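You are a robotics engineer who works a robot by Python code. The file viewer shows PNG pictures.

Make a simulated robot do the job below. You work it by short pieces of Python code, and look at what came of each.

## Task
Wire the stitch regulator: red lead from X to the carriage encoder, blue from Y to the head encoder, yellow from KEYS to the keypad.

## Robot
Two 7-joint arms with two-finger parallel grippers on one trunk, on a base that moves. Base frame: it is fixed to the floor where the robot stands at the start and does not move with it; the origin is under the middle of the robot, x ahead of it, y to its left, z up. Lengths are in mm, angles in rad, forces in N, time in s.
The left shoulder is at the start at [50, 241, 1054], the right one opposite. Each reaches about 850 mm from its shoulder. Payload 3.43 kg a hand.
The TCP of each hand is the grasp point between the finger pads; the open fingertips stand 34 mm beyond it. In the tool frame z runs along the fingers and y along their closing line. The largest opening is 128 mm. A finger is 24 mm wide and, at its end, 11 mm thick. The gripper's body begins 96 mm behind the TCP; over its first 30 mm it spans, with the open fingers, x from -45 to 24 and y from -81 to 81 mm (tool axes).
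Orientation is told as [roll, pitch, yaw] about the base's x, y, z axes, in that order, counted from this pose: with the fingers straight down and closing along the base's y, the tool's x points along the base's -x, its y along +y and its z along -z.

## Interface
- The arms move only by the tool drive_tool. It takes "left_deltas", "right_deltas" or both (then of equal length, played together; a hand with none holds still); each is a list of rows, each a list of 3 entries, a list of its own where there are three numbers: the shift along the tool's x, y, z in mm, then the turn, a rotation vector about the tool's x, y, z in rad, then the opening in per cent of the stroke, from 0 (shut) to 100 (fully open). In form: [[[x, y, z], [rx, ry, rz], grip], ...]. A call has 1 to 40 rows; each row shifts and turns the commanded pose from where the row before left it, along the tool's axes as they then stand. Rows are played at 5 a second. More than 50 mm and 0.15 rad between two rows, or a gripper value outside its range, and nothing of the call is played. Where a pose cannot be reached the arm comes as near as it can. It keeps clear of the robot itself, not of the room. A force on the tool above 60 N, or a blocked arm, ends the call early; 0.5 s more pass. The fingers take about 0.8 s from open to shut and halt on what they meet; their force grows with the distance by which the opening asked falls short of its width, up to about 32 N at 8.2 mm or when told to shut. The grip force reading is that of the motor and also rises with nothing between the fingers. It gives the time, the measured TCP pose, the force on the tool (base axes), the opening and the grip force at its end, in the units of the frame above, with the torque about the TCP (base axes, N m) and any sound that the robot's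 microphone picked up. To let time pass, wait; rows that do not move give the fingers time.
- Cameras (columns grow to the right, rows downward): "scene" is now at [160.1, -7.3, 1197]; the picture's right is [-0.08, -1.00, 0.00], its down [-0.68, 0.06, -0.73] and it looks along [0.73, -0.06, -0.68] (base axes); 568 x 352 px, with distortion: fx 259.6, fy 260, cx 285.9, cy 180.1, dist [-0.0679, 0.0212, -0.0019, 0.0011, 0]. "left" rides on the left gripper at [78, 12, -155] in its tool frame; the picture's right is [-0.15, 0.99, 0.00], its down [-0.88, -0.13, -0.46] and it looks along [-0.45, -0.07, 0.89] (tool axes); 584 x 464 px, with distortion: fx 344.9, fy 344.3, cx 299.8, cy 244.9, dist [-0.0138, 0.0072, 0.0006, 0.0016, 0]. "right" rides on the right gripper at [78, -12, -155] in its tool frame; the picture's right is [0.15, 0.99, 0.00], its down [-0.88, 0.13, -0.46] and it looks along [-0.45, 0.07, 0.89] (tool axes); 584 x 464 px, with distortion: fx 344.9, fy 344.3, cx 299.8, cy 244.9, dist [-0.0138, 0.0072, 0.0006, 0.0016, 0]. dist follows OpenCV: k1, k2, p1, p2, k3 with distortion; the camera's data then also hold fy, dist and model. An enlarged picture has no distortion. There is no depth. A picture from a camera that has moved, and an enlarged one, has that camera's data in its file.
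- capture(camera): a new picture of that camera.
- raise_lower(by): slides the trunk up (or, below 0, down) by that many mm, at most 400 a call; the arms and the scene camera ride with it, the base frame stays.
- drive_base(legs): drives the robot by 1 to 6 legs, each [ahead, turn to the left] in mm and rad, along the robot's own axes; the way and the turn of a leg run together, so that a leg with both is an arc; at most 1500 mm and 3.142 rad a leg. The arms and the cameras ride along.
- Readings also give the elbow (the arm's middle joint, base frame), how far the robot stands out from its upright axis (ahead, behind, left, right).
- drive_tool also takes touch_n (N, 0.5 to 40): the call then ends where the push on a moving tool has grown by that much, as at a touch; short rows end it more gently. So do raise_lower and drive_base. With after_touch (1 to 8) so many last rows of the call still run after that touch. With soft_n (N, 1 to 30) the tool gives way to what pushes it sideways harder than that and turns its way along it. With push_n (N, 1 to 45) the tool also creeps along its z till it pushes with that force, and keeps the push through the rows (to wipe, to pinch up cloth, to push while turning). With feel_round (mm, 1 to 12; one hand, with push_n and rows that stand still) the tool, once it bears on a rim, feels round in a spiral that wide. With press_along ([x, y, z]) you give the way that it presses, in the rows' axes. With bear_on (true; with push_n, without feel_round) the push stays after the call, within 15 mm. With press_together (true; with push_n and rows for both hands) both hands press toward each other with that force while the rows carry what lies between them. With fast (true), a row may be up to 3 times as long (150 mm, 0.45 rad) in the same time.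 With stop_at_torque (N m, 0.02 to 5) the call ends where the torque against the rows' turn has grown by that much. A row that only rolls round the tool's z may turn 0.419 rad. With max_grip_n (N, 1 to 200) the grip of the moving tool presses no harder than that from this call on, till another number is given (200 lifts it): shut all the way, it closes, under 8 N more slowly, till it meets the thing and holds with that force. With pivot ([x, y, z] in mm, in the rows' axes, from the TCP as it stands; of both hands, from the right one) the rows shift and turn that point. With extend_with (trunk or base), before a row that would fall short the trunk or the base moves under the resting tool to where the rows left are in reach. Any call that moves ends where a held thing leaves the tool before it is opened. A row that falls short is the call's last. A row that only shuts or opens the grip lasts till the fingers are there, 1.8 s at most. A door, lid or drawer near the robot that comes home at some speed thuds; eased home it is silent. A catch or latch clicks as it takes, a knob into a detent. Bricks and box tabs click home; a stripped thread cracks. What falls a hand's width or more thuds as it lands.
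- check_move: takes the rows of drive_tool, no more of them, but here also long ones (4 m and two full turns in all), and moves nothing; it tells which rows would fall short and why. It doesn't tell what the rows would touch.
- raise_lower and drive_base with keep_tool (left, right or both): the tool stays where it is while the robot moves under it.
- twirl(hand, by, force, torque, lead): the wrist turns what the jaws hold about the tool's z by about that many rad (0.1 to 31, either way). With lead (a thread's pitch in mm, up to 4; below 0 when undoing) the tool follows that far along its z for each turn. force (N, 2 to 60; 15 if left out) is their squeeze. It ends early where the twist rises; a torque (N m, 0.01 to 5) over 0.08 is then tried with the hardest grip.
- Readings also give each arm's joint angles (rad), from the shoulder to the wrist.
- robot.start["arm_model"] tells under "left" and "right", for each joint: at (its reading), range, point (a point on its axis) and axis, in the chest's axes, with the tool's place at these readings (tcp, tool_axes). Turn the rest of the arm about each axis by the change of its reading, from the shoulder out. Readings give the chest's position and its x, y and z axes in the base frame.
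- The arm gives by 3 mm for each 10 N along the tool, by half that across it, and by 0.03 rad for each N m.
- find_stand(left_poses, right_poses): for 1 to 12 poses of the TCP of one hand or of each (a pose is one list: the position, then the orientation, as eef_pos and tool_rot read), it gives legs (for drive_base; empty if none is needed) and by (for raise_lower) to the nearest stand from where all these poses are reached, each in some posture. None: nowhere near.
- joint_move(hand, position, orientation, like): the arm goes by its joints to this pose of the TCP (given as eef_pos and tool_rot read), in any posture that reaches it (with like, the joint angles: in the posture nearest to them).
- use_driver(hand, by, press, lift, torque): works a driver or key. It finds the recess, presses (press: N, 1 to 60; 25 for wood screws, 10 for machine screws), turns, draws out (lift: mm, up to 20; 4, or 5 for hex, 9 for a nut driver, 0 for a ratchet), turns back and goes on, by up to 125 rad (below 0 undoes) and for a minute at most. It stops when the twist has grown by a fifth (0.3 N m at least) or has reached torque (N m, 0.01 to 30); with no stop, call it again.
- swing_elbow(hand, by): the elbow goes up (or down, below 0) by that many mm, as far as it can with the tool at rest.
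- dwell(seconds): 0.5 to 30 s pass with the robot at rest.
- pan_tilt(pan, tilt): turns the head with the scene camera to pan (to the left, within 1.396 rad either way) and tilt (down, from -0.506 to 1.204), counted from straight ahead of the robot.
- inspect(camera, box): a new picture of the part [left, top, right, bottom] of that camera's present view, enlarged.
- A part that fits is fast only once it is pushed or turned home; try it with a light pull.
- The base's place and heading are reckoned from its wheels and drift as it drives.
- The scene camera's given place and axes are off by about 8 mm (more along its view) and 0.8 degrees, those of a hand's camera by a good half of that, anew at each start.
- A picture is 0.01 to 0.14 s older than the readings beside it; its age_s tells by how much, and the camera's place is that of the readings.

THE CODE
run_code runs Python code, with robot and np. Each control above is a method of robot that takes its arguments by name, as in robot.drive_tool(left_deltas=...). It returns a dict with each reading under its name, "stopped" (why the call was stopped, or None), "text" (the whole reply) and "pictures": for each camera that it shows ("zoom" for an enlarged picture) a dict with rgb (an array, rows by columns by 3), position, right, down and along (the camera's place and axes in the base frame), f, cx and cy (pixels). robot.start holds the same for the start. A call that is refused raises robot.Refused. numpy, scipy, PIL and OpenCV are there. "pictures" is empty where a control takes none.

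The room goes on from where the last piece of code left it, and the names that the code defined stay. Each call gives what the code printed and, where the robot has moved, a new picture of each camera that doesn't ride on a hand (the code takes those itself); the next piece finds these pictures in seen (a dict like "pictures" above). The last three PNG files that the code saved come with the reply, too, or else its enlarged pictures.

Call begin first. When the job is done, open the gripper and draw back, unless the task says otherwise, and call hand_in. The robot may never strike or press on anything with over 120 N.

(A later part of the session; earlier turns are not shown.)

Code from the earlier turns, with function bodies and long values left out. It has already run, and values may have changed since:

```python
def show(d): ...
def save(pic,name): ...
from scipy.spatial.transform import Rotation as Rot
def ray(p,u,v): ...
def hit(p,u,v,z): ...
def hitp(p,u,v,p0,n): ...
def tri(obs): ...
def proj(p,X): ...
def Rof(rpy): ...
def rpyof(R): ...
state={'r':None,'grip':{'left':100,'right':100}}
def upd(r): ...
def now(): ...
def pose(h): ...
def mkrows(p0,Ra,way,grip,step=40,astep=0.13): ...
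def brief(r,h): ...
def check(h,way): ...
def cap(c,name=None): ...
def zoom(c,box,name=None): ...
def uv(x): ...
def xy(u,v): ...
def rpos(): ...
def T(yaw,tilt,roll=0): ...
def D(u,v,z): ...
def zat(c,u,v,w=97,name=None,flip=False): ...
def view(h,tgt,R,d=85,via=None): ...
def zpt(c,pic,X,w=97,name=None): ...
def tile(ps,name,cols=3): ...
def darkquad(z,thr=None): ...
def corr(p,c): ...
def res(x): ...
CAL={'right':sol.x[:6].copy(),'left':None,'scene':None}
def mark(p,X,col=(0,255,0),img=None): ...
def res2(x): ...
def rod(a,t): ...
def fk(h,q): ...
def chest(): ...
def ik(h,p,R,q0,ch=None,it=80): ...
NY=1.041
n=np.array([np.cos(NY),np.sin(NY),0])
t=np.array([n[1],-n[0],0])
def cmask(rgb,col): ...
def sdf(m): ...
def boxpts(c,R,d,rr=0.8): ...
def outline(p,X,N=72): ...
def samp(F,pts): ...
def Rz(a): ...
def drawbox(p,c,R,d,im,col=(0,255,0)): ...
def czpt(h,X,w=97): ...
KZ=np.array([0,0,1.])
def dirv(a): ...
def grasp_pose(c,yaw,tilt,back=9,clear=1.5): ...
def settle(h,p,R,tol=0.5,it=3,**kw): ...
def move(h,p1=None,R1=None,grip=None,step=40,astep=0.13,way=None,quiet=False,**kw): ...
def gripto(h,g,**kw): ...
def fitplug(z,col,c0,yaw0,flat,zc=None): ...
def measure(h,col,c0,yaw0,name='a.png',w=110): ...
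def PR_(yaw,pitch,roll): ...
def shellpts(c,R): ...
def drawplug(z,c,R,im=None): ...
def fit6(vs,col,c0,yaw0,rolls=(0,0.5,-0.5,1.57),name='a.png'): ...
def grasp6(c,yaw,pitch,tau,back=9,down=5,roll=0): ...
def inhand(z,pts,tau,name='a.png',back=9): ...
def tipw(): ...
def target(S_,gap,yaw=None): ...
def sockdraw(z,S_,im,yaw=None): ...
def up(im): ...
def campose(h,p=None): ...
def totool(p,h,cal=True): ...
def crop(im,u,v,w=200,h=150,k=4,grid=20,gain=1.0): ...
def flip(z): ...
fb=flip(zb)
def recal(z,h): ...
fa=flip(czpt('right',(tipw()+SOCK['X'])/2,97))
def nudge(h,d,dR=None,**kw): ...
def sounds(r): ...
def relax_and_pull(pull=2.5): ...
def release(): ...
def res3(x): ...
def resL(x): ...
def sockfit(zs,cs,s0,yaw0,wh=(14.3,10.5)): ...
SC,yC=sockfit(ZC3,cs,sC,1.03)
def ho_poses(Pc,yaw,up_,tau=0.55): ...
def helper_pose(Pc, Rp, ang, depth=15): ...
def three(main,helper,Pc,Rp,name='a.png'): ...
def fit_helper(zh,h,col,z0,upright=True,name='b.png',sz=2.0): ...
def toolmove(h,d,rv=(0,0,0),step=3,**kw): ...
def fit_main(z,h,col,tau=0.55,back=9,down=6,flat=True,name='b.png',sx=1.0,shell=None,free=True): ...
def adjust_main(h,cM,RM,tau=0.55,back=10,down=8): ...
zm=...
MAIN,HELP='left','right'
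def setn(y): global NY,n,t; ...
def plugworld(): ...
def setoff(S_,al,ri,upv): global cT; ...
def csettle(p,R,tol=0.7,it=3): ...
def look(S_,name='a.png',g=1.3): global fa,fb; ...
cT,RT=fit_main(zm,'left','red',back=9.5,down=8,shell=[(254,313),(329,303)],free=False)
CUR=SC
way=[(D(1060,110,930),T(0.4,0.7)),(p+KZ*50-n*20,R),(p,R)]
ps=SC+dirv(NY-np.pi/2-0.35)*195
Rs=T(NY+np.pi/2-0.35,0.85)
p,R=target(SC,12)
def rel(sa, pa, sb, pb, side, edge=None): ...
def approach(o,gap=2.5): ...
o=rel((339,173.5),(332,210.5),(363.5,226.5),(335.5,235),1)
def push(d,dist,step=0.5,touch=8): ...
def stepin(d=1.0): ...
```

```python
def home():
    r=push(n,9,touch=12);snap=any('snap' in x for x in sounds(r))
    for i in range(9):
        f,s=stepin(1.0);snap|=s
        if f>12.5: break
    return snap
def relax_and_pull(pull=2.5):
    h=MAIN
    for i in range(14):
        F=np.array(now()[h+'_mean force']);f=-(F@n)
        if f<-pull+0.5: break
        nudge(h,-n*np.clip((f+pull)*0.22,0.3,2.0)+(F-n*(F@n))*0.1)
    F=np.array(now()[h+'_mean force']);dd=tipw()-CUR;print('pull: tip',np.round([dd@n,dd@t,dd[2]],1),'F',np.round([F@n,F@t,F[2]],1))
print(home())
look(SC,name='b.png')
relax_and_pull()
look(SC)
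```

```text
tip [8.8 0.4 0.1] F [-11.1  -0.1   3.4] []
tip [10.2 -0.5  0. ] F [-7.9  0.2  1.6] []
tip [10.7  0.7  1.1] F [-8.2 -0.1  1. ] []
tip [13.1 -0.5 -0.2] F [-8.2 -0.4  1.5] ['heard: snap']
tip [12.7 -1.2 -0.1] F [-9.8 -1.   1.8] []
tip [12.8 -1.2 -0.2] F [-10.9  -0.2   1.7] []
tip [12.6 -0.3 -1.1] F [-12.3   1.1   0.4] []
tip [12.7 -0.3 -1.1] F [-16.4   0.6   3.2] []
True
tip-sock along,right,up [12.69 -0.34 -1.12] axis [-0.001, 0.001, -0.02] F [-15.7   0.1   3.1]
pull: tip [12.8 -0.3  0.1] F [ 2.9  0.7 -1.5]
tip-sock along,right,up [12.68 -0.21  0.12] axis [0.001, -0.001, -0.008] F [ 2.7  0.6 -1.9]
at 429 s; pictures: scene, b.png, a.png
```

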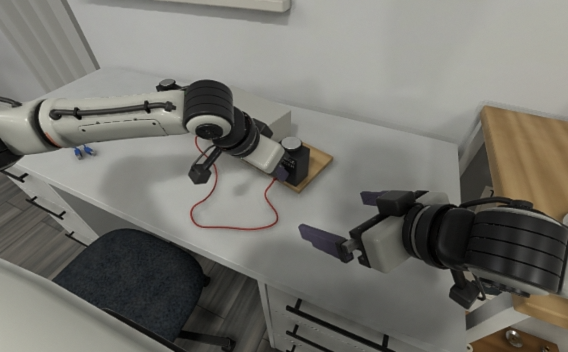

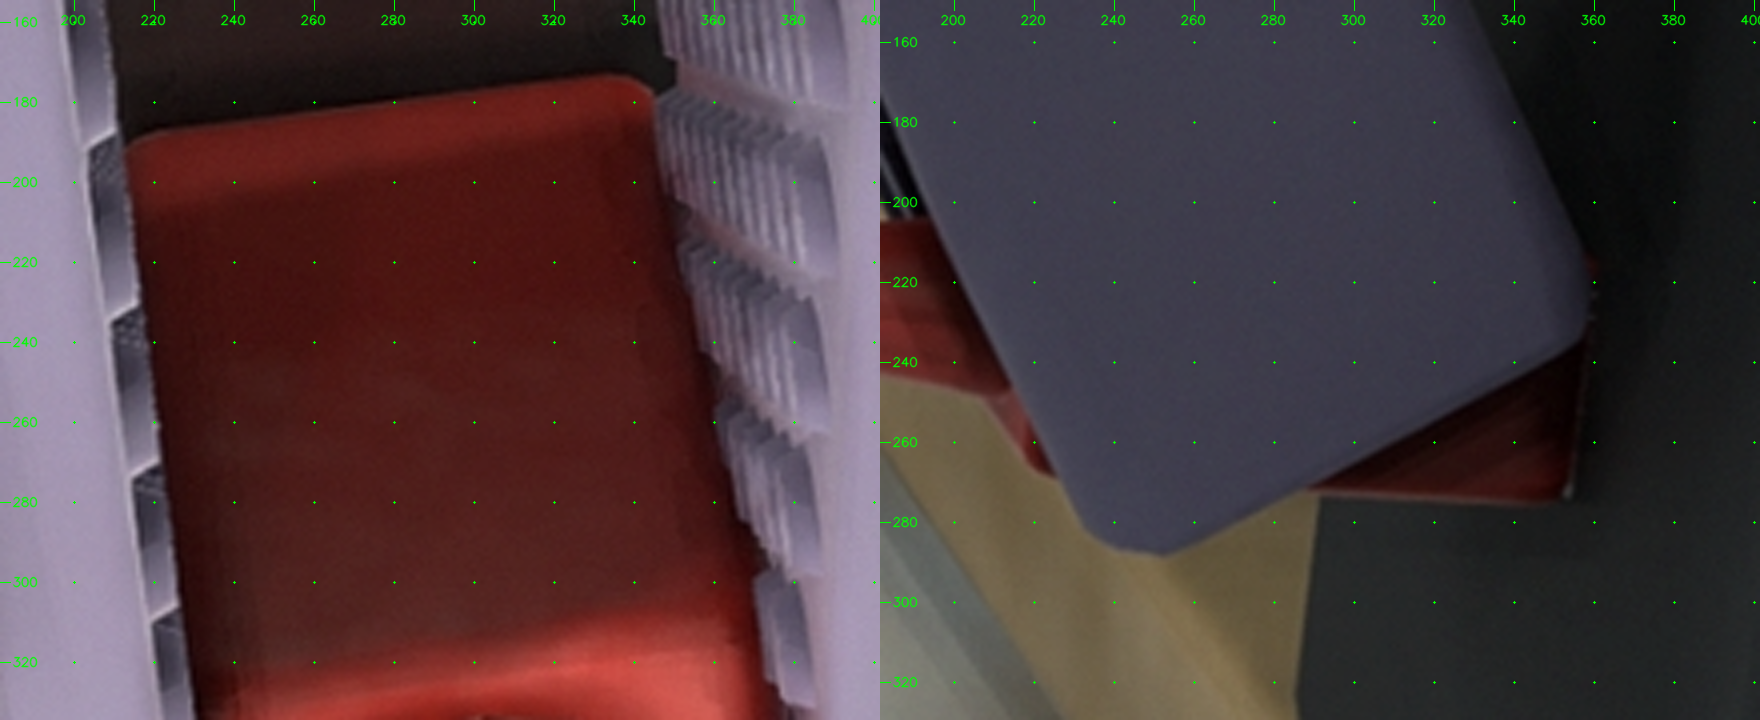

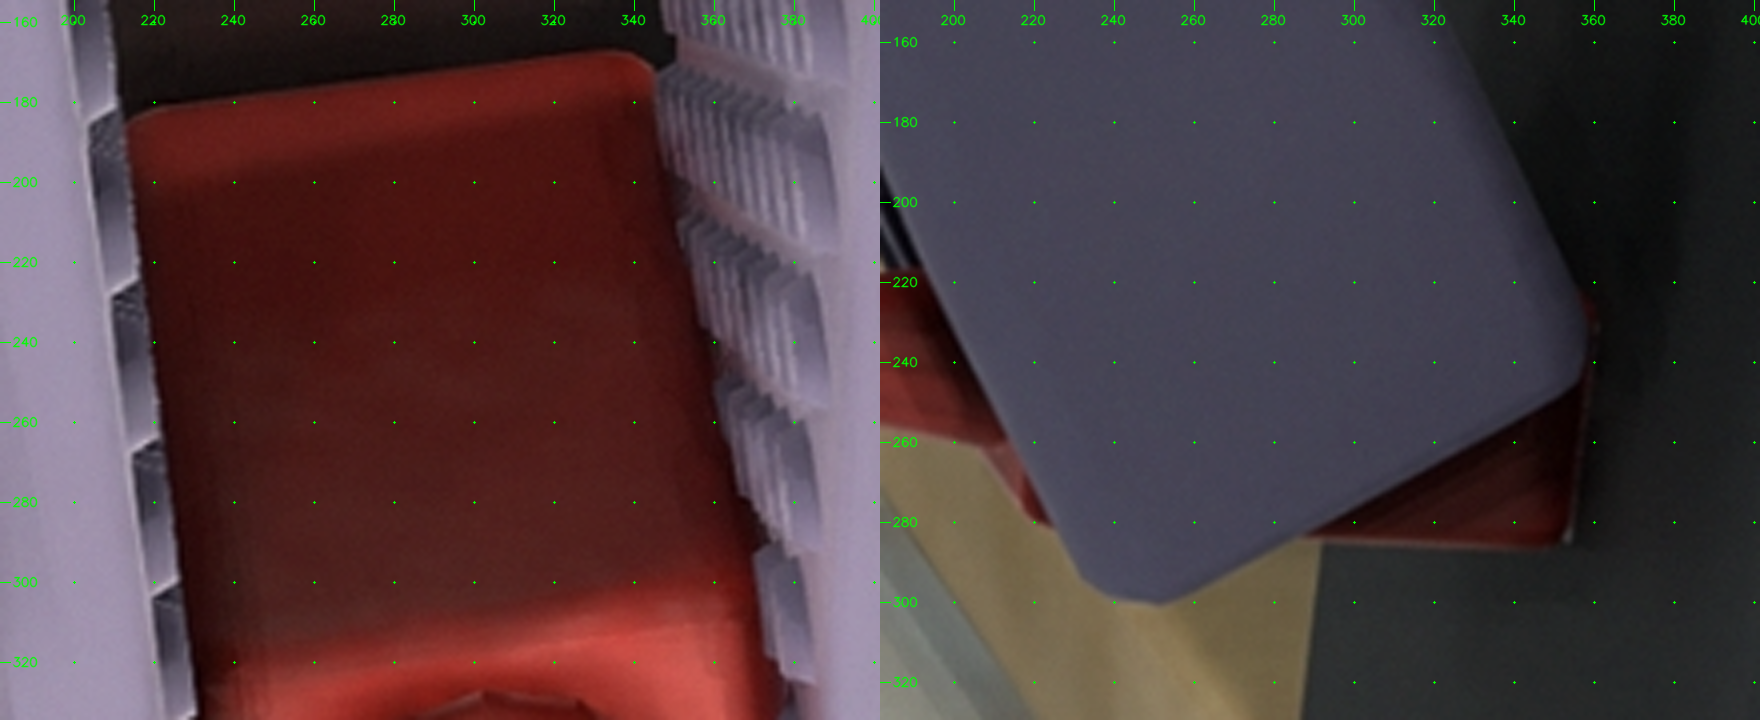

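```python
def release():
    h=MAIN
    nudge(h,n*0.6)
    r=gripto(h,22);print(sounds(r))
    p,R=pose(h)
    r=move(h,way=[(p+KZ*28-n*7,R),(p+KZ*80-n*60,R)],step=10);print(sounds(r))
release()
move('left',D(880,100,980),T(1.1,0.5),grip=100)
zr=flip(czpt('right',SC-n*40-t*100,200));pl=flip(cap('left'))
tile([zr,pl],'a.png')
```

```text
left pos [1409.9, -261.7, 818.0] rot [-0.001, -0.562, 1.027] F [0.3, 0.3, 0.6] w 27.9 gf 0.0 stop None t 431.4
[]
left pos [1379.6, -313.2, 898.2] rot [-0.003, -0.562, 1.027] F [0.4, -0.1, 0.1] w 27.9 gf 0.0 stop None t 434.0
[]
left pos [1261.7, -322.3, 983.1] rot [-0.001, -0.5, 1.103] F [0.0, -1.1, 0.1] w 127.7 gf 0.1 stop None t 435.4
at 435 s; pictures: scene, a.png
```

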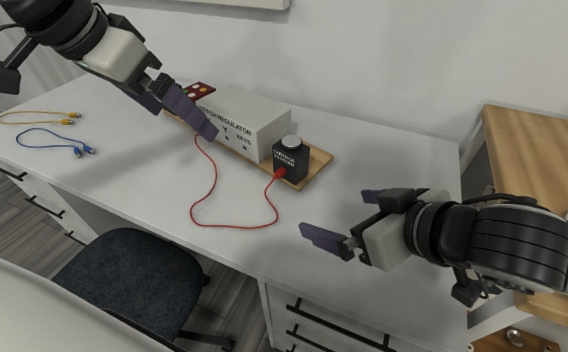

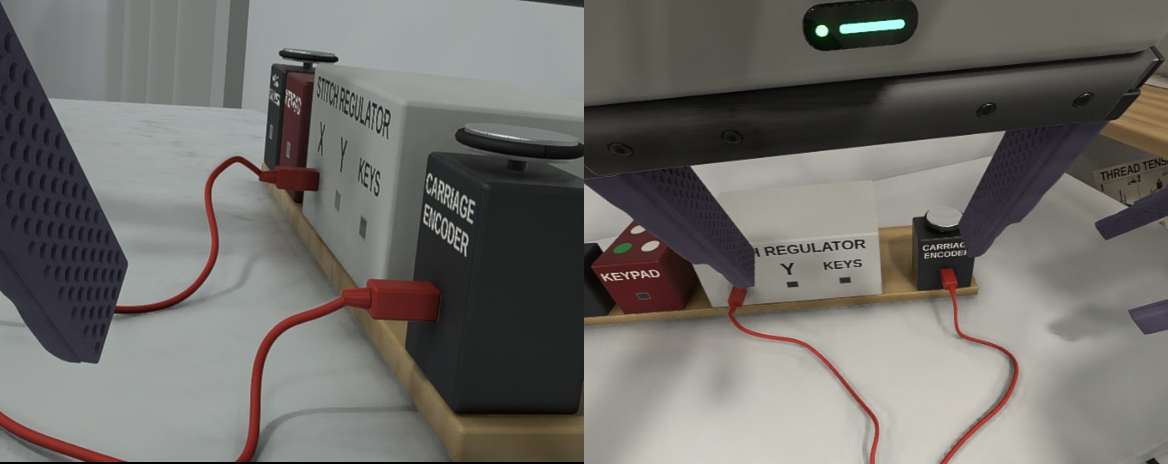

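```python
move('left',D(1080,190,1030),T(1.3,0.3))
way=[(D(1230,90,960),T(2.0,0.7)),(D(1350,180,1040),T(1.3,0.3))];print(check('right',way));move('right',way=way)
r=upd(robot.raise_lower(by=60));print(r['stands out'],r['left_elbow'],r['right_elbow'],rpos())
r=upd(robot.drive_base(legs=[[-560,0],[0,np.pi/2+0.009]]));print(r['stopped'],rpos())
robot.pan_tilt(pan=-0.3,tilt=0.75)
A8=cap('scene')
```

```text
left pos [1475.1, -290.2, 1025.6] rot [0.011, -0.298, 1.299] F [-0.2, 1.2, 0.3] w 127.7 gf 0.1 stop None t 437.1
every row is in reach
right pos [1732.9, -372.9, 1039.5] rot [0.003, -0.296, 1.302] F [1.0, 0.0, -0.3] w 127.7 gf 0.1 stop None t 439.7
[515.0, 280.0, 461.0, 455.0] [1177.8, -395.5, 1209.0] [1935.6, -617.4, 1215.6] (array([1212.97, -302.63]), 1.566)
None (array([1214.43, -853.8 ]), 3.152)
at 450 s; pictures: scene
```

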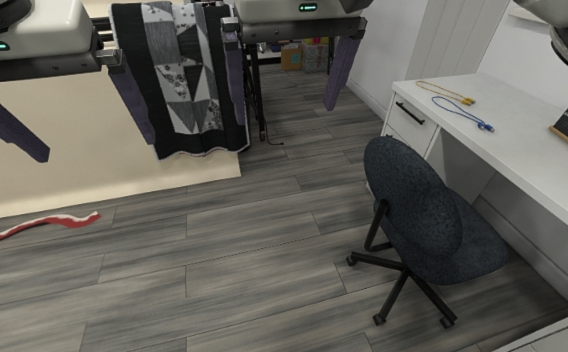

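```python
print('batt',uv(hit(A8,240,177,0)),'casters',uv(hit(A8,351,260,30)),uv(hit(A8,379,320,30)),'desk corner',uv(hit(A8,393,83,740)),'edge',uv(hit(A8,567,232,740)))
r=upd(robot.drive_base(legs=[[0,-0.01],[790,0],[471,-np.pi/2]]));print(r['stopped'],rpos())
robot.pan_tilt(pan=-0.5,tilt=0.8)
A9=cap('scene');P5=flip(corr(cap('left'),CAL['left']));P6=flip(corr(cap('right'),CAL['right']));tile([P5,P6],'a.png')
```

```text
batt [-375.45 -750.14] casters [ 475.81 -295.69] [ 788.38 -311.39] desk corner [-26.54  65.1 ] edge [906.54 -36.11]
None (array([ 151.2 , -565.46]), 1.553)
at 459 s; pictures: scene, a.png
```

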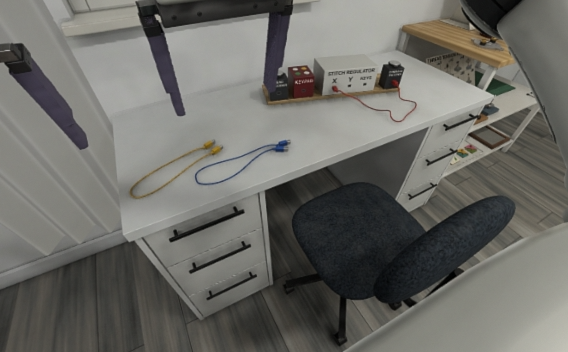

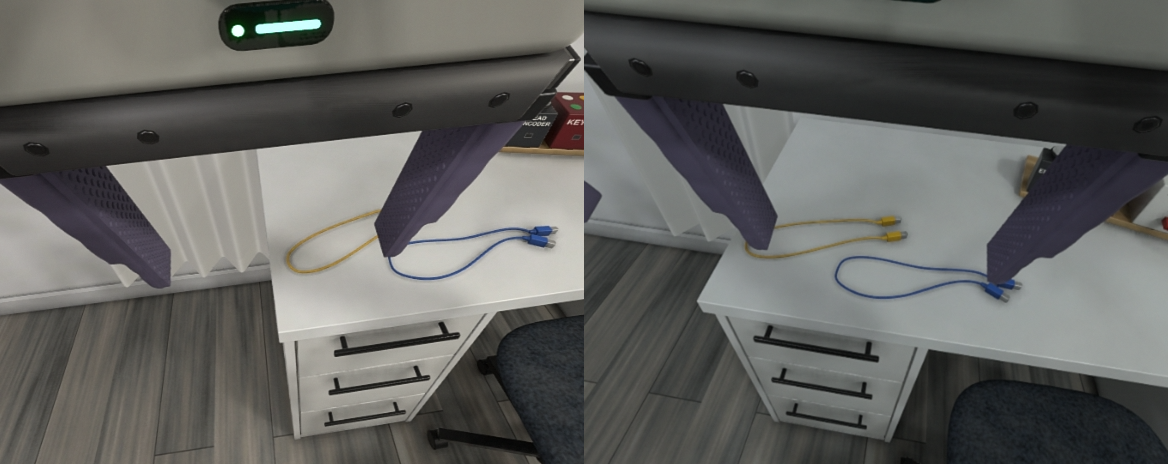

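```python
c1=hit(P5,279,334,740);c2=hit(P6,697-584,301,740);e1=hit(P6,583,377,740);e2=hit(P5,583,289,740)
print('corner',uv(c1),uv(c2),'edge',uv(e1),uv(e2))
print('casters',uv(hit(A9,289,289,30)),uv(hit(A9,341,338,30)),uv(hit(P5,438,440,30)),'seat',uv(hit(P6,950-584,440,460)),uv(hit(P5,497,370,460)))
d=uv(e1)-uv(c2);print(np.arctan2(d[1],d[0]))
```

```text
corner [17.42 42.58] [15.21 39.49] edge [709.45  26.16] [495.39  38.77]
casters [441.57  -8.26] [ 527.87 -299.55] [439.38 -13.28] seat [464.17 -30.9 ] [462.82  24.12]
-0.01919831043710201
at 459 s; pictures: none, as the robot has not moved
```

```python
r=upd(robot.drive_base(legs=[[0,-0.06],[297,0],[0,0.063]]));print(r['stopped'],rpos())
r=upd(robot.raise_lower(by=-60));print(r['chest position'],r['left_joint angles'],r['right_joint angles'])
A10=cap('scene')
MAIN,HELP='right','left'
sh0=hit(A10,316,117,789);print(uv(sh0))
```

```text
None (array([ 172.31, -275.42]), 1.555)
[478.2, -500.0, 1063.9] [1.881, 0.581, -1.365, 1.71, 1.606, -1.789, 1.14] [1.913, 0.56, -1.36, 1.709, 1.641, -1.794, 1.154]
[615.58 400.87]
at 464 s; pictures: scene
```

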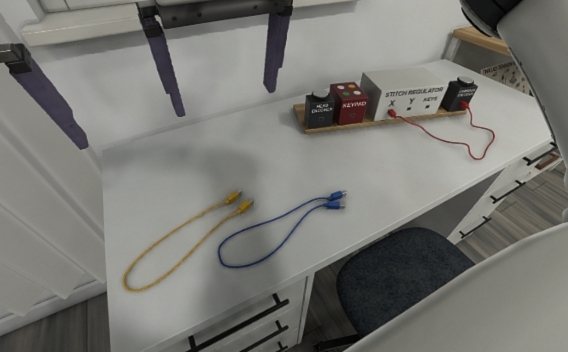

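```python
setn(1.027)
h0=D(608,371,788);guess={'head':h0,'keypad':h0+t*94.3,'Y':h0+t*280,'KEYS':h0+t*346}
ZS={k:[] for k in guess}
move('right',D(480,200,980),T(1.2,0.5))
def grab(keys):
    now()
    for k in keys: ZS[k].append(flip(czpt('right',guess[k])))
mid=h0+t*47
for yw,tl in((0.7,0.75),(1.45,0.75)):
    R=T(yw,tl);p=mid-R[:,2]*135;print(check('right',[(p,R)])[:60]);move('right',p,R,quiet=True);grab(['head','keypad'])
mid=h0+t*313
for yw,tl in((1.2,0.85),(0.6,0.85)):
    R=T(yw,tl);p=mid-R[:,2]*140;print(check('right',[(p,R)])[:60]);move('right',p,R,quiet=True);grab(['Y','KEYS'])
tile([crop(ZS[k][i]['rgb'],292,232,216,160,2,grid=40,gain=1.5) for i in range(2) for k in guess],'a.png',4)
```

```text
right pos [902.5, -120.5, 981.9] rot [0.002, -0.505, 1.202] F [-0.4, -0.6, -0.1] w 127.7 gf 0.1 stop None t 465.4
every row is in reach
every row is in reach
every row is in reach
every row is in reach
at 474 s; pictures: scene, a.png
```

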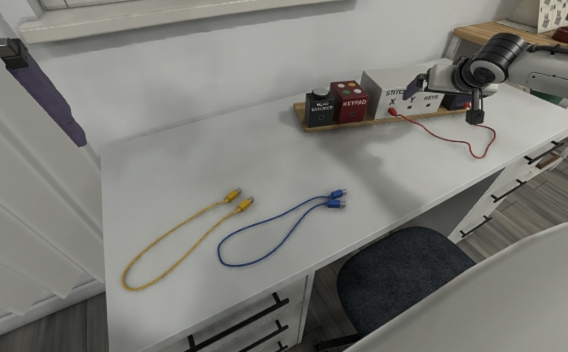

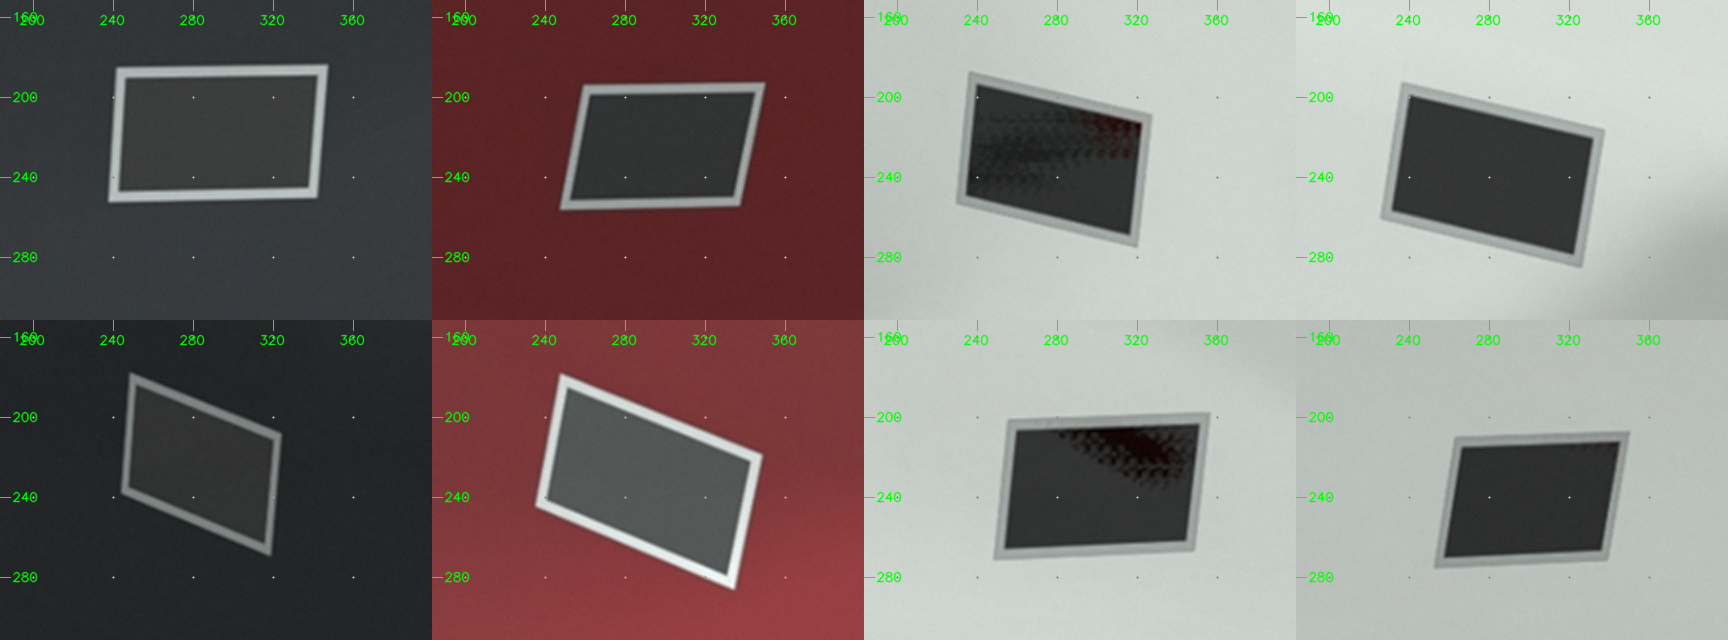

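```python
raw={'head':[[(116,67),(329,64),(318,198),(108,203)],[(130,372),(282,433),(271,556),(120,493)]],
'keypad':[[(583,85),(766,82),(741,206),(559,211)],[(560,373),(763,454),(735,590),(535,506)]],
'Y':[[(969,71),(1152,114),(1138,248),(956,204)],[(1008,419),(1211,412),(1195,551),(993,560)]],
'KEYS':[[(1402,82),(1605,129),(1582,268),(1380,218)],[(1455,436),(1630,431),(1608,560),(1433,569)]]}
SK={}
for j,k in enumerate(guess):
    cs=[[(184+(x-j*432)/2-.25,152+(y-i*320)/2-.25) for x,y in raw[k][i]] for i in range(2)]
    SK[k],_=sockfit(ZS[k],cs,guess[k],1.03)
d=SK['KEYS']-SK['head'];print(np.arctan2(d[1],d[0])+np.pi/2,[(SK[k]-SK['head'])@n for k in SK])
gb=[hit(A10,336,195,748),hit(A10,334,205,748)];print([uv(g) for g in gb])
move('right',way=[(D(760,170,920),T(0.8,0.6)),(D(530,170,880),T(0.3,0.3))],grip=45)
R=T(-0.1,0.3);move('right',np.mean(gb,0)-R[:,2]*90,R);now()
z=czpt('right',np.mean(gb,0),170);tile([z,cap('right')],'a.png');print(state['r']['right_joint angles'])
```

```text
[1069.81    8.34  789.38] yaw 1.012 [14.41 10.77] [ 0.16  0.31  0.59 -0.16 -0.31 -0.59] 0.7544044627642336
[1150.51  -41.91  789.06] yaw 1.013 [14.45 10.78] [ 0.12  0.23  0.43 -0.12 -0.23 -0.43] 0.3774294819518087
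[1307.28 -140.12  789.17] yaw 1.007 [14.43 10.79] [ 0.02  0.02 -0.02 -0.02 -0.02  0.02] 0.20780822523664444
[1362.27 -174.72  789.14] yaw 1.008 [14.41 10.77] [ 0.09  0.11  0.1  -0.09 -0.11 -0.1 ] 0.5170391725915092
1.0115254578950925 [np.float64(0.0), np.float64(-1.250180207172032), np.float64(-4.179492661742164), np.float64(-5.3388072451004325)]
[array([511.02, 155.89]), array([489.24, 134.2 ])]
right pos [942.3, -161.9, 879.9] rot [0.003, -0.301, 0.291] F [-0.5, -0.2, -0.6] w 58.4 gf 0.0 stop None t 476.1
right pos [879.7, -176.0, 833.8] rot [0.005, -0.3, -0.105] F [-1.3, -0.4, 0.2] w 58.4 gf 0.1 stop None t 477.4
[1.487, 0.942, -1.457, 2.016, 1.347, -1.859, 2.424]
at 478 s; pictures: scene, a.png
```

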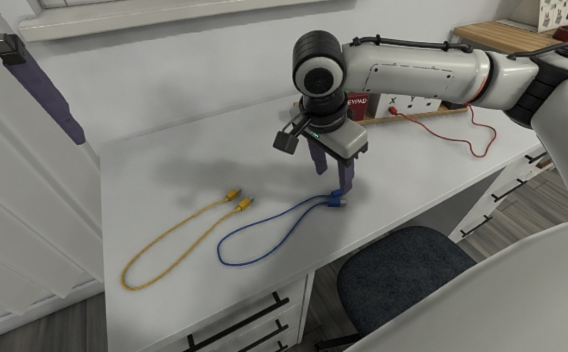

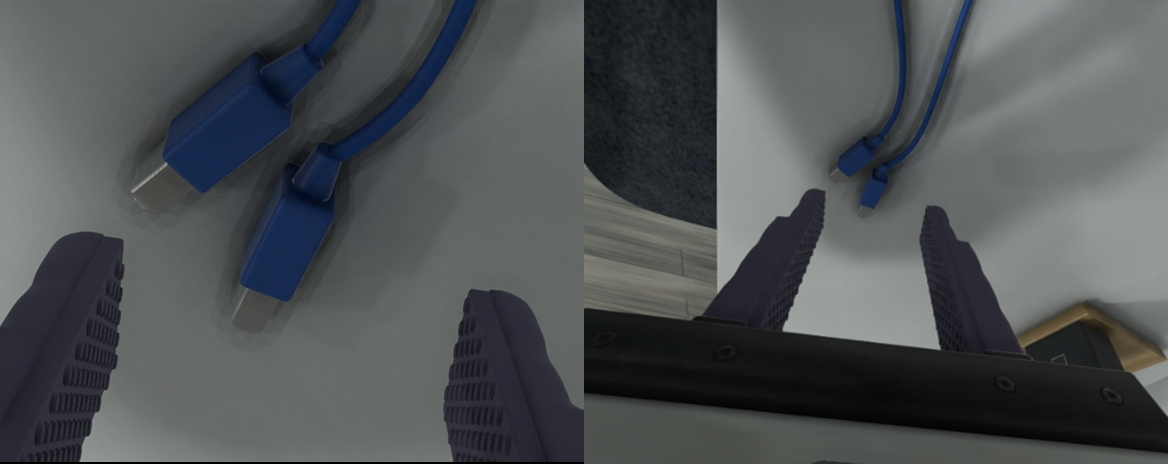

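```python
setn(1.011)
def fit_at(z,col,u,v,yaw0,flat=False,zc=748.5):
    c1=hit(z,u,v,zc);o=min([fitplug(z,col,c1,yaw0+dy,flat,zc) for dy in(-0.25,0,0.25)],key=lambda o:o[2]);print(o[0],'yaw %.3f'%o[1],round(o[2]),uv(o[0]));return o
b1=fit_at(z,'blue',288,235,-0.35);b2=fit_at(z,'blue',228,122,-0.85)
im=z['rgb'].copy()
for o in(b1,b2): drawbox(z,o[0],Rz(o[1]),o[3],im)
tile([im],'a.png')
cor=lambda o: o[0]+np.array([[12.6,6,0],[-12.6,6,0],[-12.6,-6,0],[12.6,-6,0],[25.5,4,0],[25.5,-4,0],[-22.5,0,0]])@Rz(o[1]).T
print('b2 in b1',((cor(b2)-b1[0])@Rz(b1[1]))[:,:2].round(1).tolist())
print('b1 in b2',((cor(b1)-b2[0])@Rz(b2[1]))[:,:2].round(1).tolist())
for tl in(0.55,0.4,0.3):
    p,R=grasp_pose(b1[0],b1[1],tl,back=9);print(tl,check('right',[(p+KZ*25,R),(p,R)])[:200])
```

```text
[ 905.16 -180.78  748.5 ] yaw -0.361 161 [499.92 143.77]
[ 879.21 -193.32  748.5 ] yaw -0.818 59 [478.26 124.76]
b2 in b1 [[-5.9, -21.1], [-28.5, -9.9], [-33.8, -20.7], [-11.2, -31.8], [4.8, -28.6], [1.3, -35.7], [-40.0, -11.0]]
b1 in b2 [[17.3, 38.5], [-5.4, 27.3], [-0.1, 16.6], [22.5, 27.7], [29.7, 42.4], [33.2, 35.2], [-11.6, 17.6]]
0.55 every row is in reach
0.4 every row is in reach
0.3 every row is in reach
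at 478 s; pictures: scene, a.png
```

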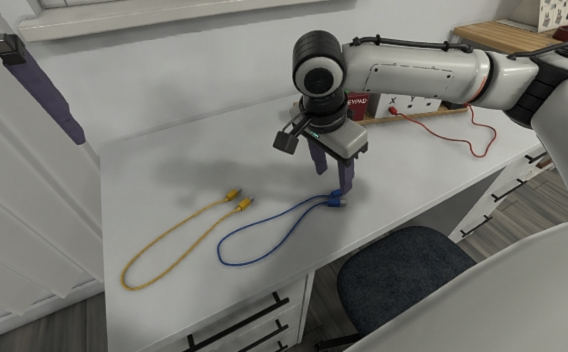

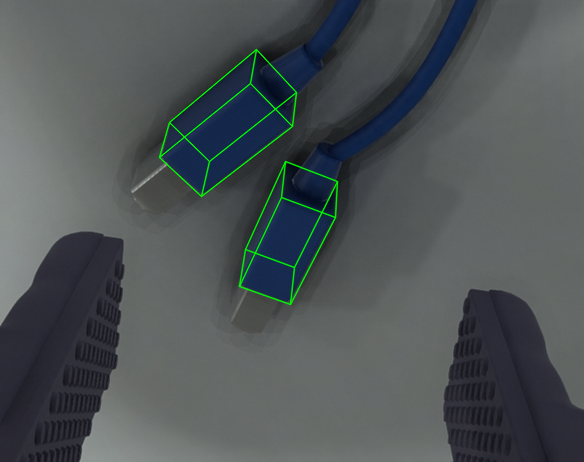

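```python
c=b1[0];yp=b1[1]
pf,R=grasp_pose(c,yp,0.55,back=-4);p,R=grasp_pose(c,yp,0.55,back=8.5)
move('right',pf+KZ*25,R,grip=15);settle('right',pf+KZ*25,R)
z1=czpt('right',c+KZ*8,130)
tile([z1],'a.png')
cM,RM=fit_main(z1,'right','blue',back=-4,down=-19.5,flat=False,sx=3)
```

```text
right pos [900.6, -179.5, 802.4] rot [-0.005, -0.554, -0.355] F [0.1, -1.2, 0.7] w 18.9 gf 0.0 stop None t 478.9
back -1.7 left 1.1 down -20.7 yaw -0.018 pitch -0.057 roll 0.016 62
at 482 s; pictures: scene, a.png, b.png
```

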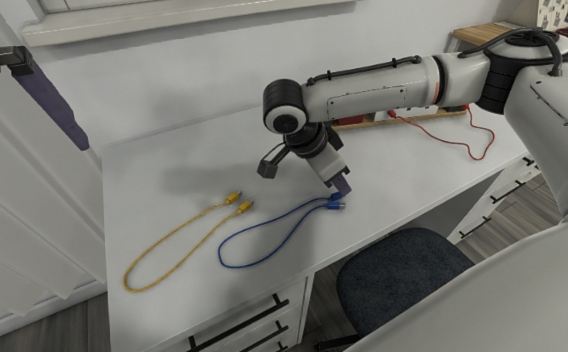

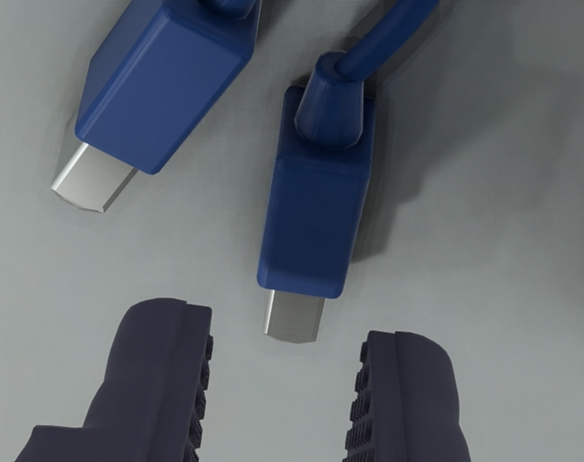

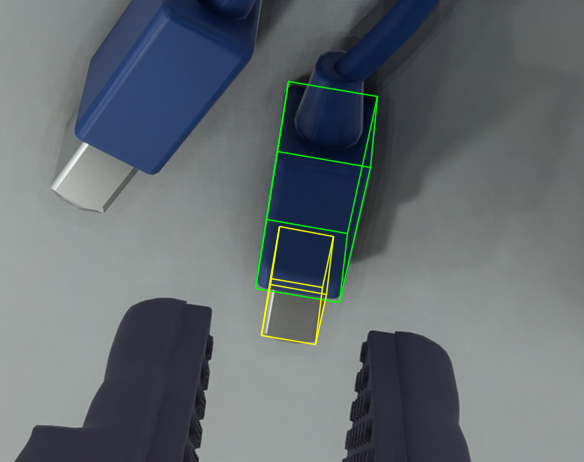

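```python
a_=dirv(yp);l_=dirv(yp+np.pi/2)
move('right',pf+l_*1.5+KZ*0.5,R,step=4,quiet=True)
move('right',p+l_*1.5+a_*1.5,R,step=2);settle('right',p+l_*1.2+a_*1.5,R,step=2,it=2,tol=0.9)
z1=zat('right',290,215,130)
gripto('right',0)
p_,R_=pose('right');move('right',p_+KZ*60,R_,step=12)
z2=zat('right',290,215,130);tile([z1,z2],'a.png')
cM,RM=fit_main(z2,'right','blue',back=8.5,down=5.5,flat=False,sx=2,free=False)
def ho_check(uvz,yw,upp):
    Pc=D(*uvz);Rp,pm,Rm=ho_poses(Pc,yw,upp);q,e,m,el=ik(MAIN,pm,Rm,state['r'][MAIN+'_joint angles']);print(uvz,yw,upp,'main',q,round(e),round(m,2),round(el[2]))
    for ang in(0,np.pi/2,-np.pi/2):
        ph,Rh=helper_pose(Pc,Rp,ang);q,e,m,el=ik(HELP,ph,Rh,state['r'][HELP+'_joint angles']);print('   ',round(ang,2),q,round(e),round(m,2),round(el[2]))
ho_check((290,170,940),2.8,0.4);ho_check((300,180,940),2.6,0.5)
```

```text
right pos [891.8, -173.5, 777.1] rot [-0.003, -0.551, -0.36] F [0.4, 0.2, 0.8] w 18.9 gf 0.1 stop None t 485.5
right pos [892.0, -174.2, 776.1] rot [-0.003, -0.551, -0.36] F [-0.2, 0.7, 0.2] w 11.2 gf 31.9 stop None t 488.1
right pos [891.6, -174.3, 836.1] rot [-0.001, -0.548, -0.36] F [0.3, 0.0, -1.2] w 11.2 gf 31.9 stop None t 489.6
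back 9.1 left -0.1 down 6.6 yaw 0.007 pitch -0.013 roll -0.005 137
(290, 170, 940) 2.8 0.4 main [ 2.18  0.59 -2.56  1.27  2.85 -1.47  2.99] 647 0.01 1205
    0 [ 1.07  0.51 -0.95  1.74  1.86 -0.99 -0.7 ] 0 0.77 944
    1.57 [ 1.9   0.56 -2.06  1.74  0.03  0.53  0.  ] 0 0.5 1148
    -1.57 [ 1.05  0.51 -0.93  1.74  1.85 -1.01  0.88] 0 0.77 940
(300, 180, 940) 2.6 0.5 main [ 1.41  1.26 -1.36  2.    2.26 -0.82 -0.85] 0 0.52 1054
    0 [ 1.2   0.34 -0.97  1.43  1.96 -1.27 -0.9 ] 0 0.74 972
    1.57 [ 1.86  0.39 -1.98  1.4   2.85 -0.9   2.99] 139 0.01 1143
    -1.57 [ 1.2   0.34 -0.97  1.43  1.96 -1.27  0.67] 0 0.74 972
at 490 s; pictures: scene, a.png, b.png
```

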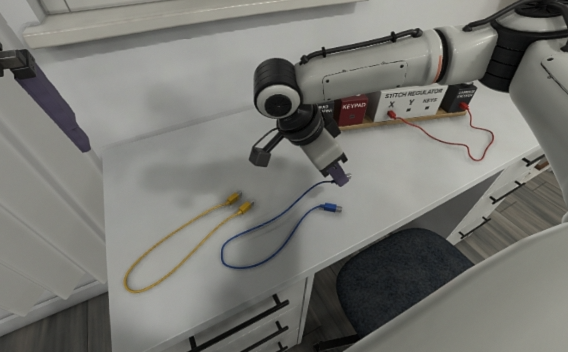

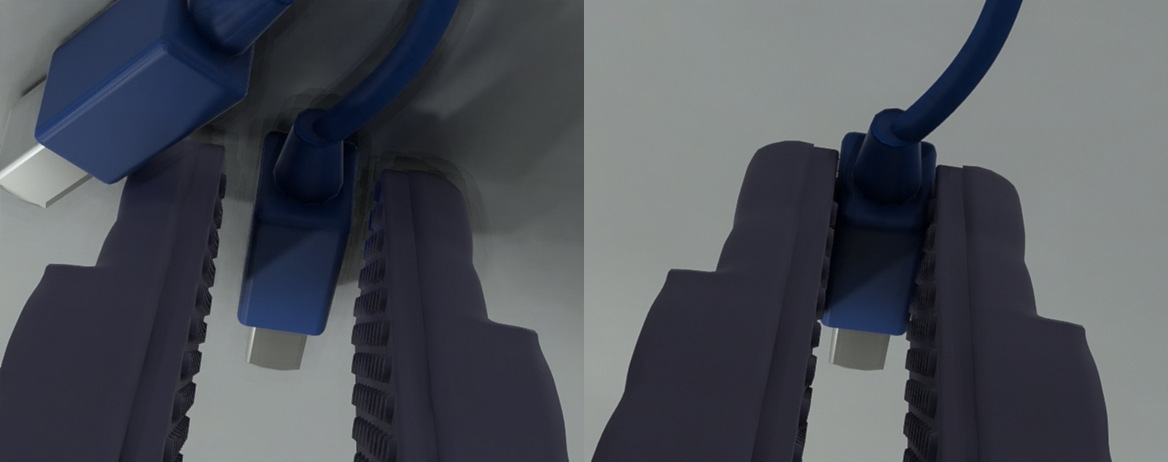

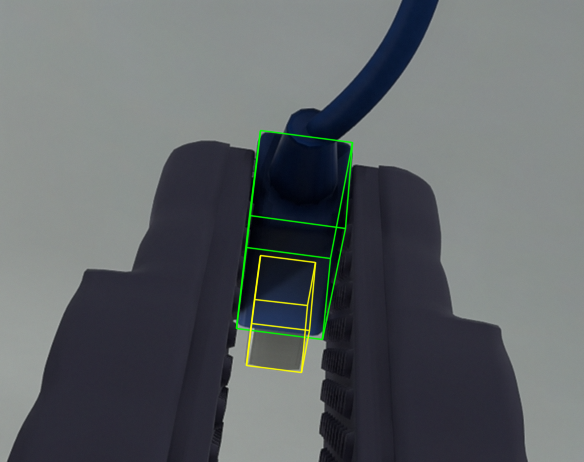

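```python
Pc=D(300,185,935);Rp,pm,Rm=ho_poses(Pc,2.7,0.45)
pw_,Rh=helper_pose(Pc,Rp,0,depth=15+110)
wl=[(D(60,170,1030),T(0.5,0.7)),(pw_,Rh)];print(check('left',wl))
move('left',way=wl,grip=18);print(state['r']['left_joint angles'],state['r']['left_elbow'])
wr=[(D(500,230,880),T(0.3,0.55)),(D(480,290,900),T(1.2,0.6))];print(check('right',wr+[(D(400,260,930),T(2.0,0.8)),(pm,Rm)]))
move('right',way=wr,step=15,astep=0.07)
zoom('scene',[150,90,450,300],'a.png')
```

```text
every row is in reach
left pos [593.2, -27.5, 1003.2] rot [0.0, -1.123, -0.442] F [0.4, 0.1, 0.6] w 22.9 gf 0.0 stop None t 493.1
[1.255, 0.625, -0.974, 1.51, 2.176, -1.257, -0.948] [168.3, -96.6, 999.3]
every row is in reach
right pos [925.5, -33.3, 900.6] rot [-0.009, -0.607, 1.204] F [0.6, 0.7, -0.1] w 11.2 gf 32.0 stop None t 498.3
at 498 s; pictures: scene, a.png
```

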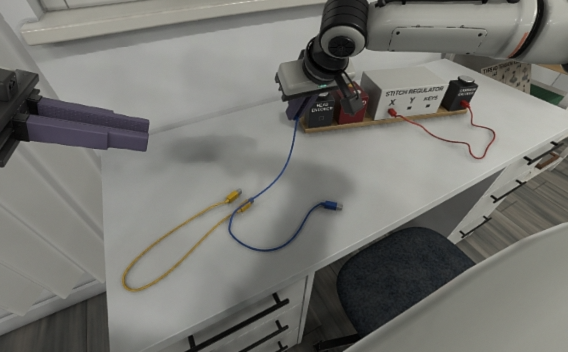

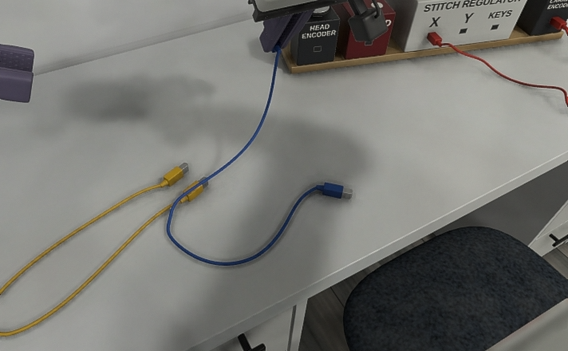

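```python
move('right',way=[(D(420,280,930),T(2.0,0.8))],step=15,astep=0.07)
zoom('scene',[150,90,450,300],'b.png')
move('right',way=[(pm,Rm)],step=15,astep=0.07);settle('right',pm,Rm,it=2,tol=1)
print(state['r']['right_joint angles'],state['r']['right_elbow'])
ph,Rh=helper_pose(Pc,Rp,0,depth=15+25)
move('left',ph,Rh,step=12);settle('left',ph,Rh,it=2,tol=1)
robot.pan_tilt(pan=-0.25,tilt=0.7)
zm,zh,zs_=three('right','left',Pc,Rp)
```

```text
right pos [865.5, -29.5, 929.9] rot [0.011, -0.797, 1.994] F [-0.3, 0.2, -0.1] w 11.2 gf 31.7 stop None t 501.2
right pos [747.7, -100.3, 954.3] rot [-0.007, -1.003, 2.708] F [-0.4, -0.4, 0.1] w 11.2 gf 32.0 stop None t 503.7
[1.637, 1.176, -1.587, 1.876, 2.377, -0.909, -0.976] [1029.4, -464.7, 1074.3]
left pos [665.2, -57.8, 967.8] rot [-0.003, -1.123, -0.438] F [-0.5, 0.7, 0.1] w 22.9 gf 0.1 stop None t 508.0
at 512 s; pictures: scene, b.png, a.png
```

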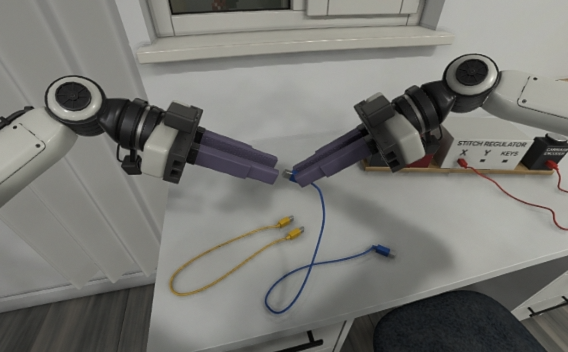

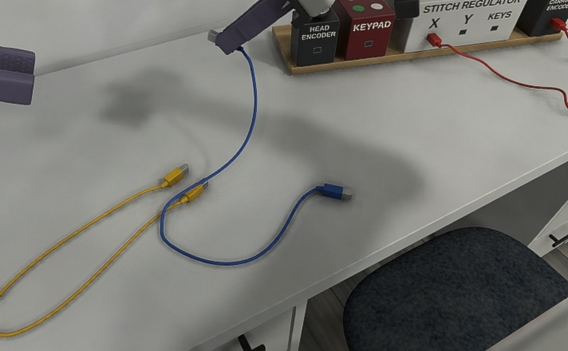

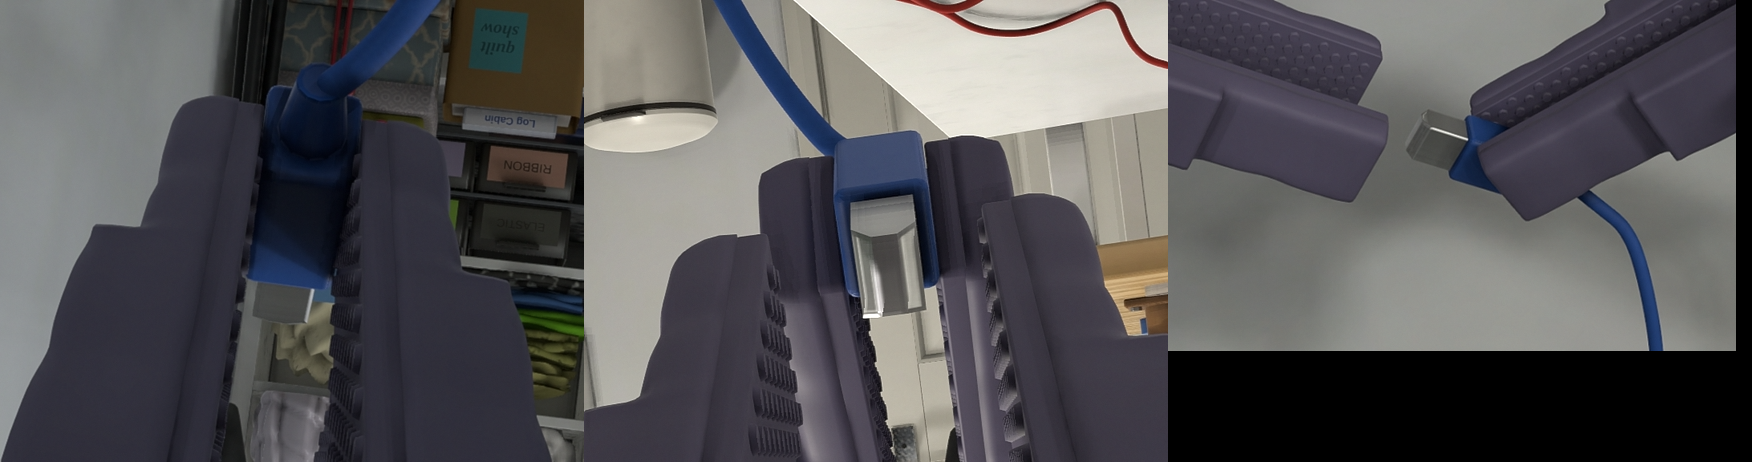

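```python
def gapscene(zs_,hn,hf,pn,pf,sgn):
    # sgn: +1 if the near side is the plug frame's +y
    w=state['r'][HELP+'_gripper_width']/2+0.9;y=Rp[:,1]*sgn
    H=(hitp(zs_,*hn,Pc+y*w,y)+hitp(zs_,*hf,Pc-y*w,y))/2;Q=(hitp(zs_,*pn,Pc+y*6,y)+hitp(zs_,*pf,Pc-y*6,y))/2
    d=Rp.T@(H-Q);print('gap %.1f helper above %.1f'%(d[0],d[2]-5));return d[0]
gp=gapscene(zs_,(218,113),(213,54),(301,147),(298,116),1)
cH,RH=fit_helper(zh,'left','blue',34+gp+12.6)
```

```text
gap 27.2 helper above 1.2
body centre in helper [ 1.31  0.4  67.42] rot [-0.004, -0.047] shell mid [ 2.2   0.33 48.44] 164
at 512 s; pictures: b.png
```

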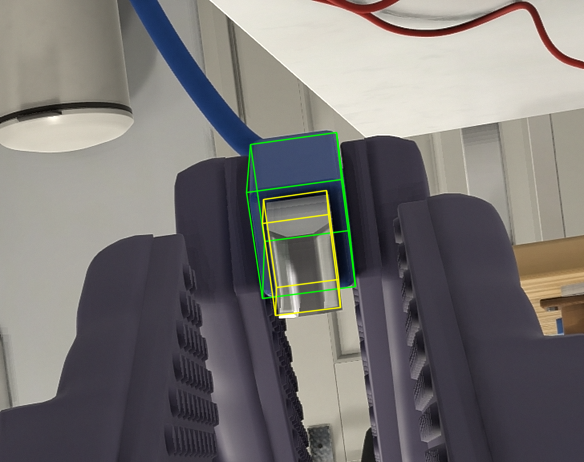

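```python
toolmove('left',[0.5,0.4,gp-15]);toolmove('left',[0,0,11],step=2,touch_n=3)
zm,zh,zs_=three('right','left',Pc,Rp)
cH,RH=fit_helper(zh,'left','blue',50.6,sz=0.7)
```

```text
body centre in helper [-2.95  0.8  54.69] rot [0.014, 0.008] shell mid [-3.1   1.06 35.69] 167
at 515 s; pictures: scene, a.png, b.png
```

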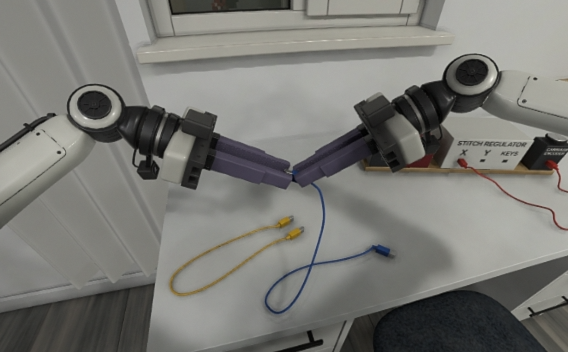

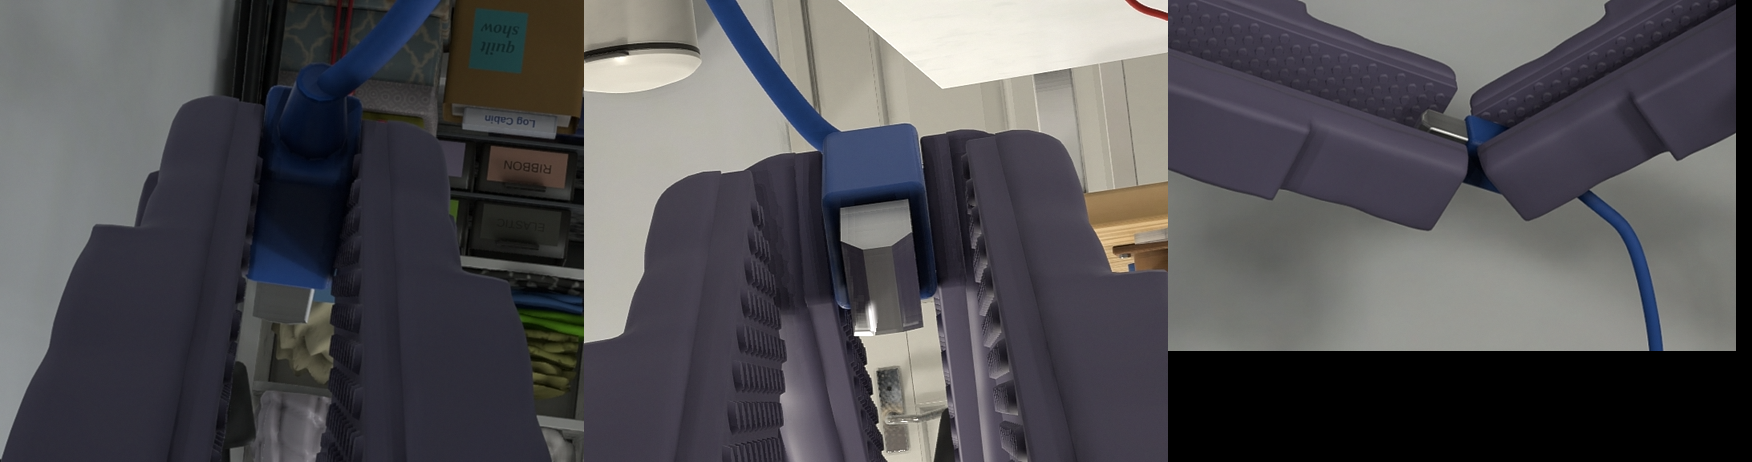

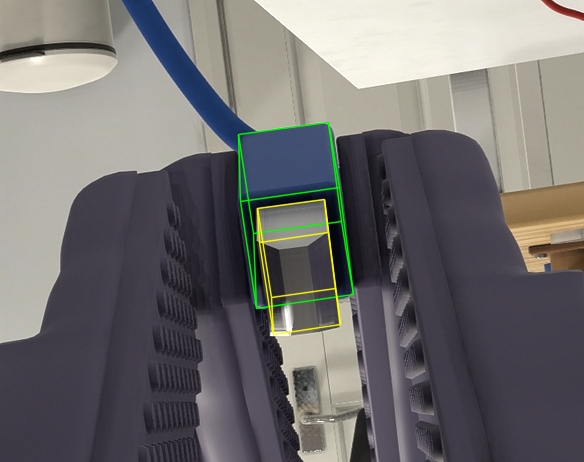

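```python
gp=gapscene(zs_,(298,145),(288,79),(301,147),(298,116),1)
toolmove('left',[-1.0,0.9,np.clip(gp-3.8,-1,1.5)],step=2)
r=gripto('left',0);brief(r,'right')
if 5.5<r['left_gripper_width']<9.5:
    gripto('right',26);nudge('right',-Rp[:,0]*2)
zm,zh,zs_=three('right','left',Pc,Rp)
p,R=pose('left');print(check('left',[(p,R@Rz(np.pi/2))]))
```

```text
gap 4.6 helper above 0.3
left pos [683.6, -66.4, 955.8] rot [-0.004, -1.123, -0.445] F [-0.6, 0.8, -0.1] w 6.6 gf 31.8 stop None t 516.6
right pos [748.0, -98.5, 953.8] rot [0.0, -0.994, 2.7] F [-0.1, -0.7, -0.3] w 11.2 gf 31.7 stop None t 516.6
right pos [748.0, -98.5, 953.8] rot [-0.001, -0.995, 2.701] F [-0.2, -0.1, 0.3] w 33.0 gf 0.1 stop None t 517.6
every row is in reach
at 519 s; pictures: scene, a.png
```

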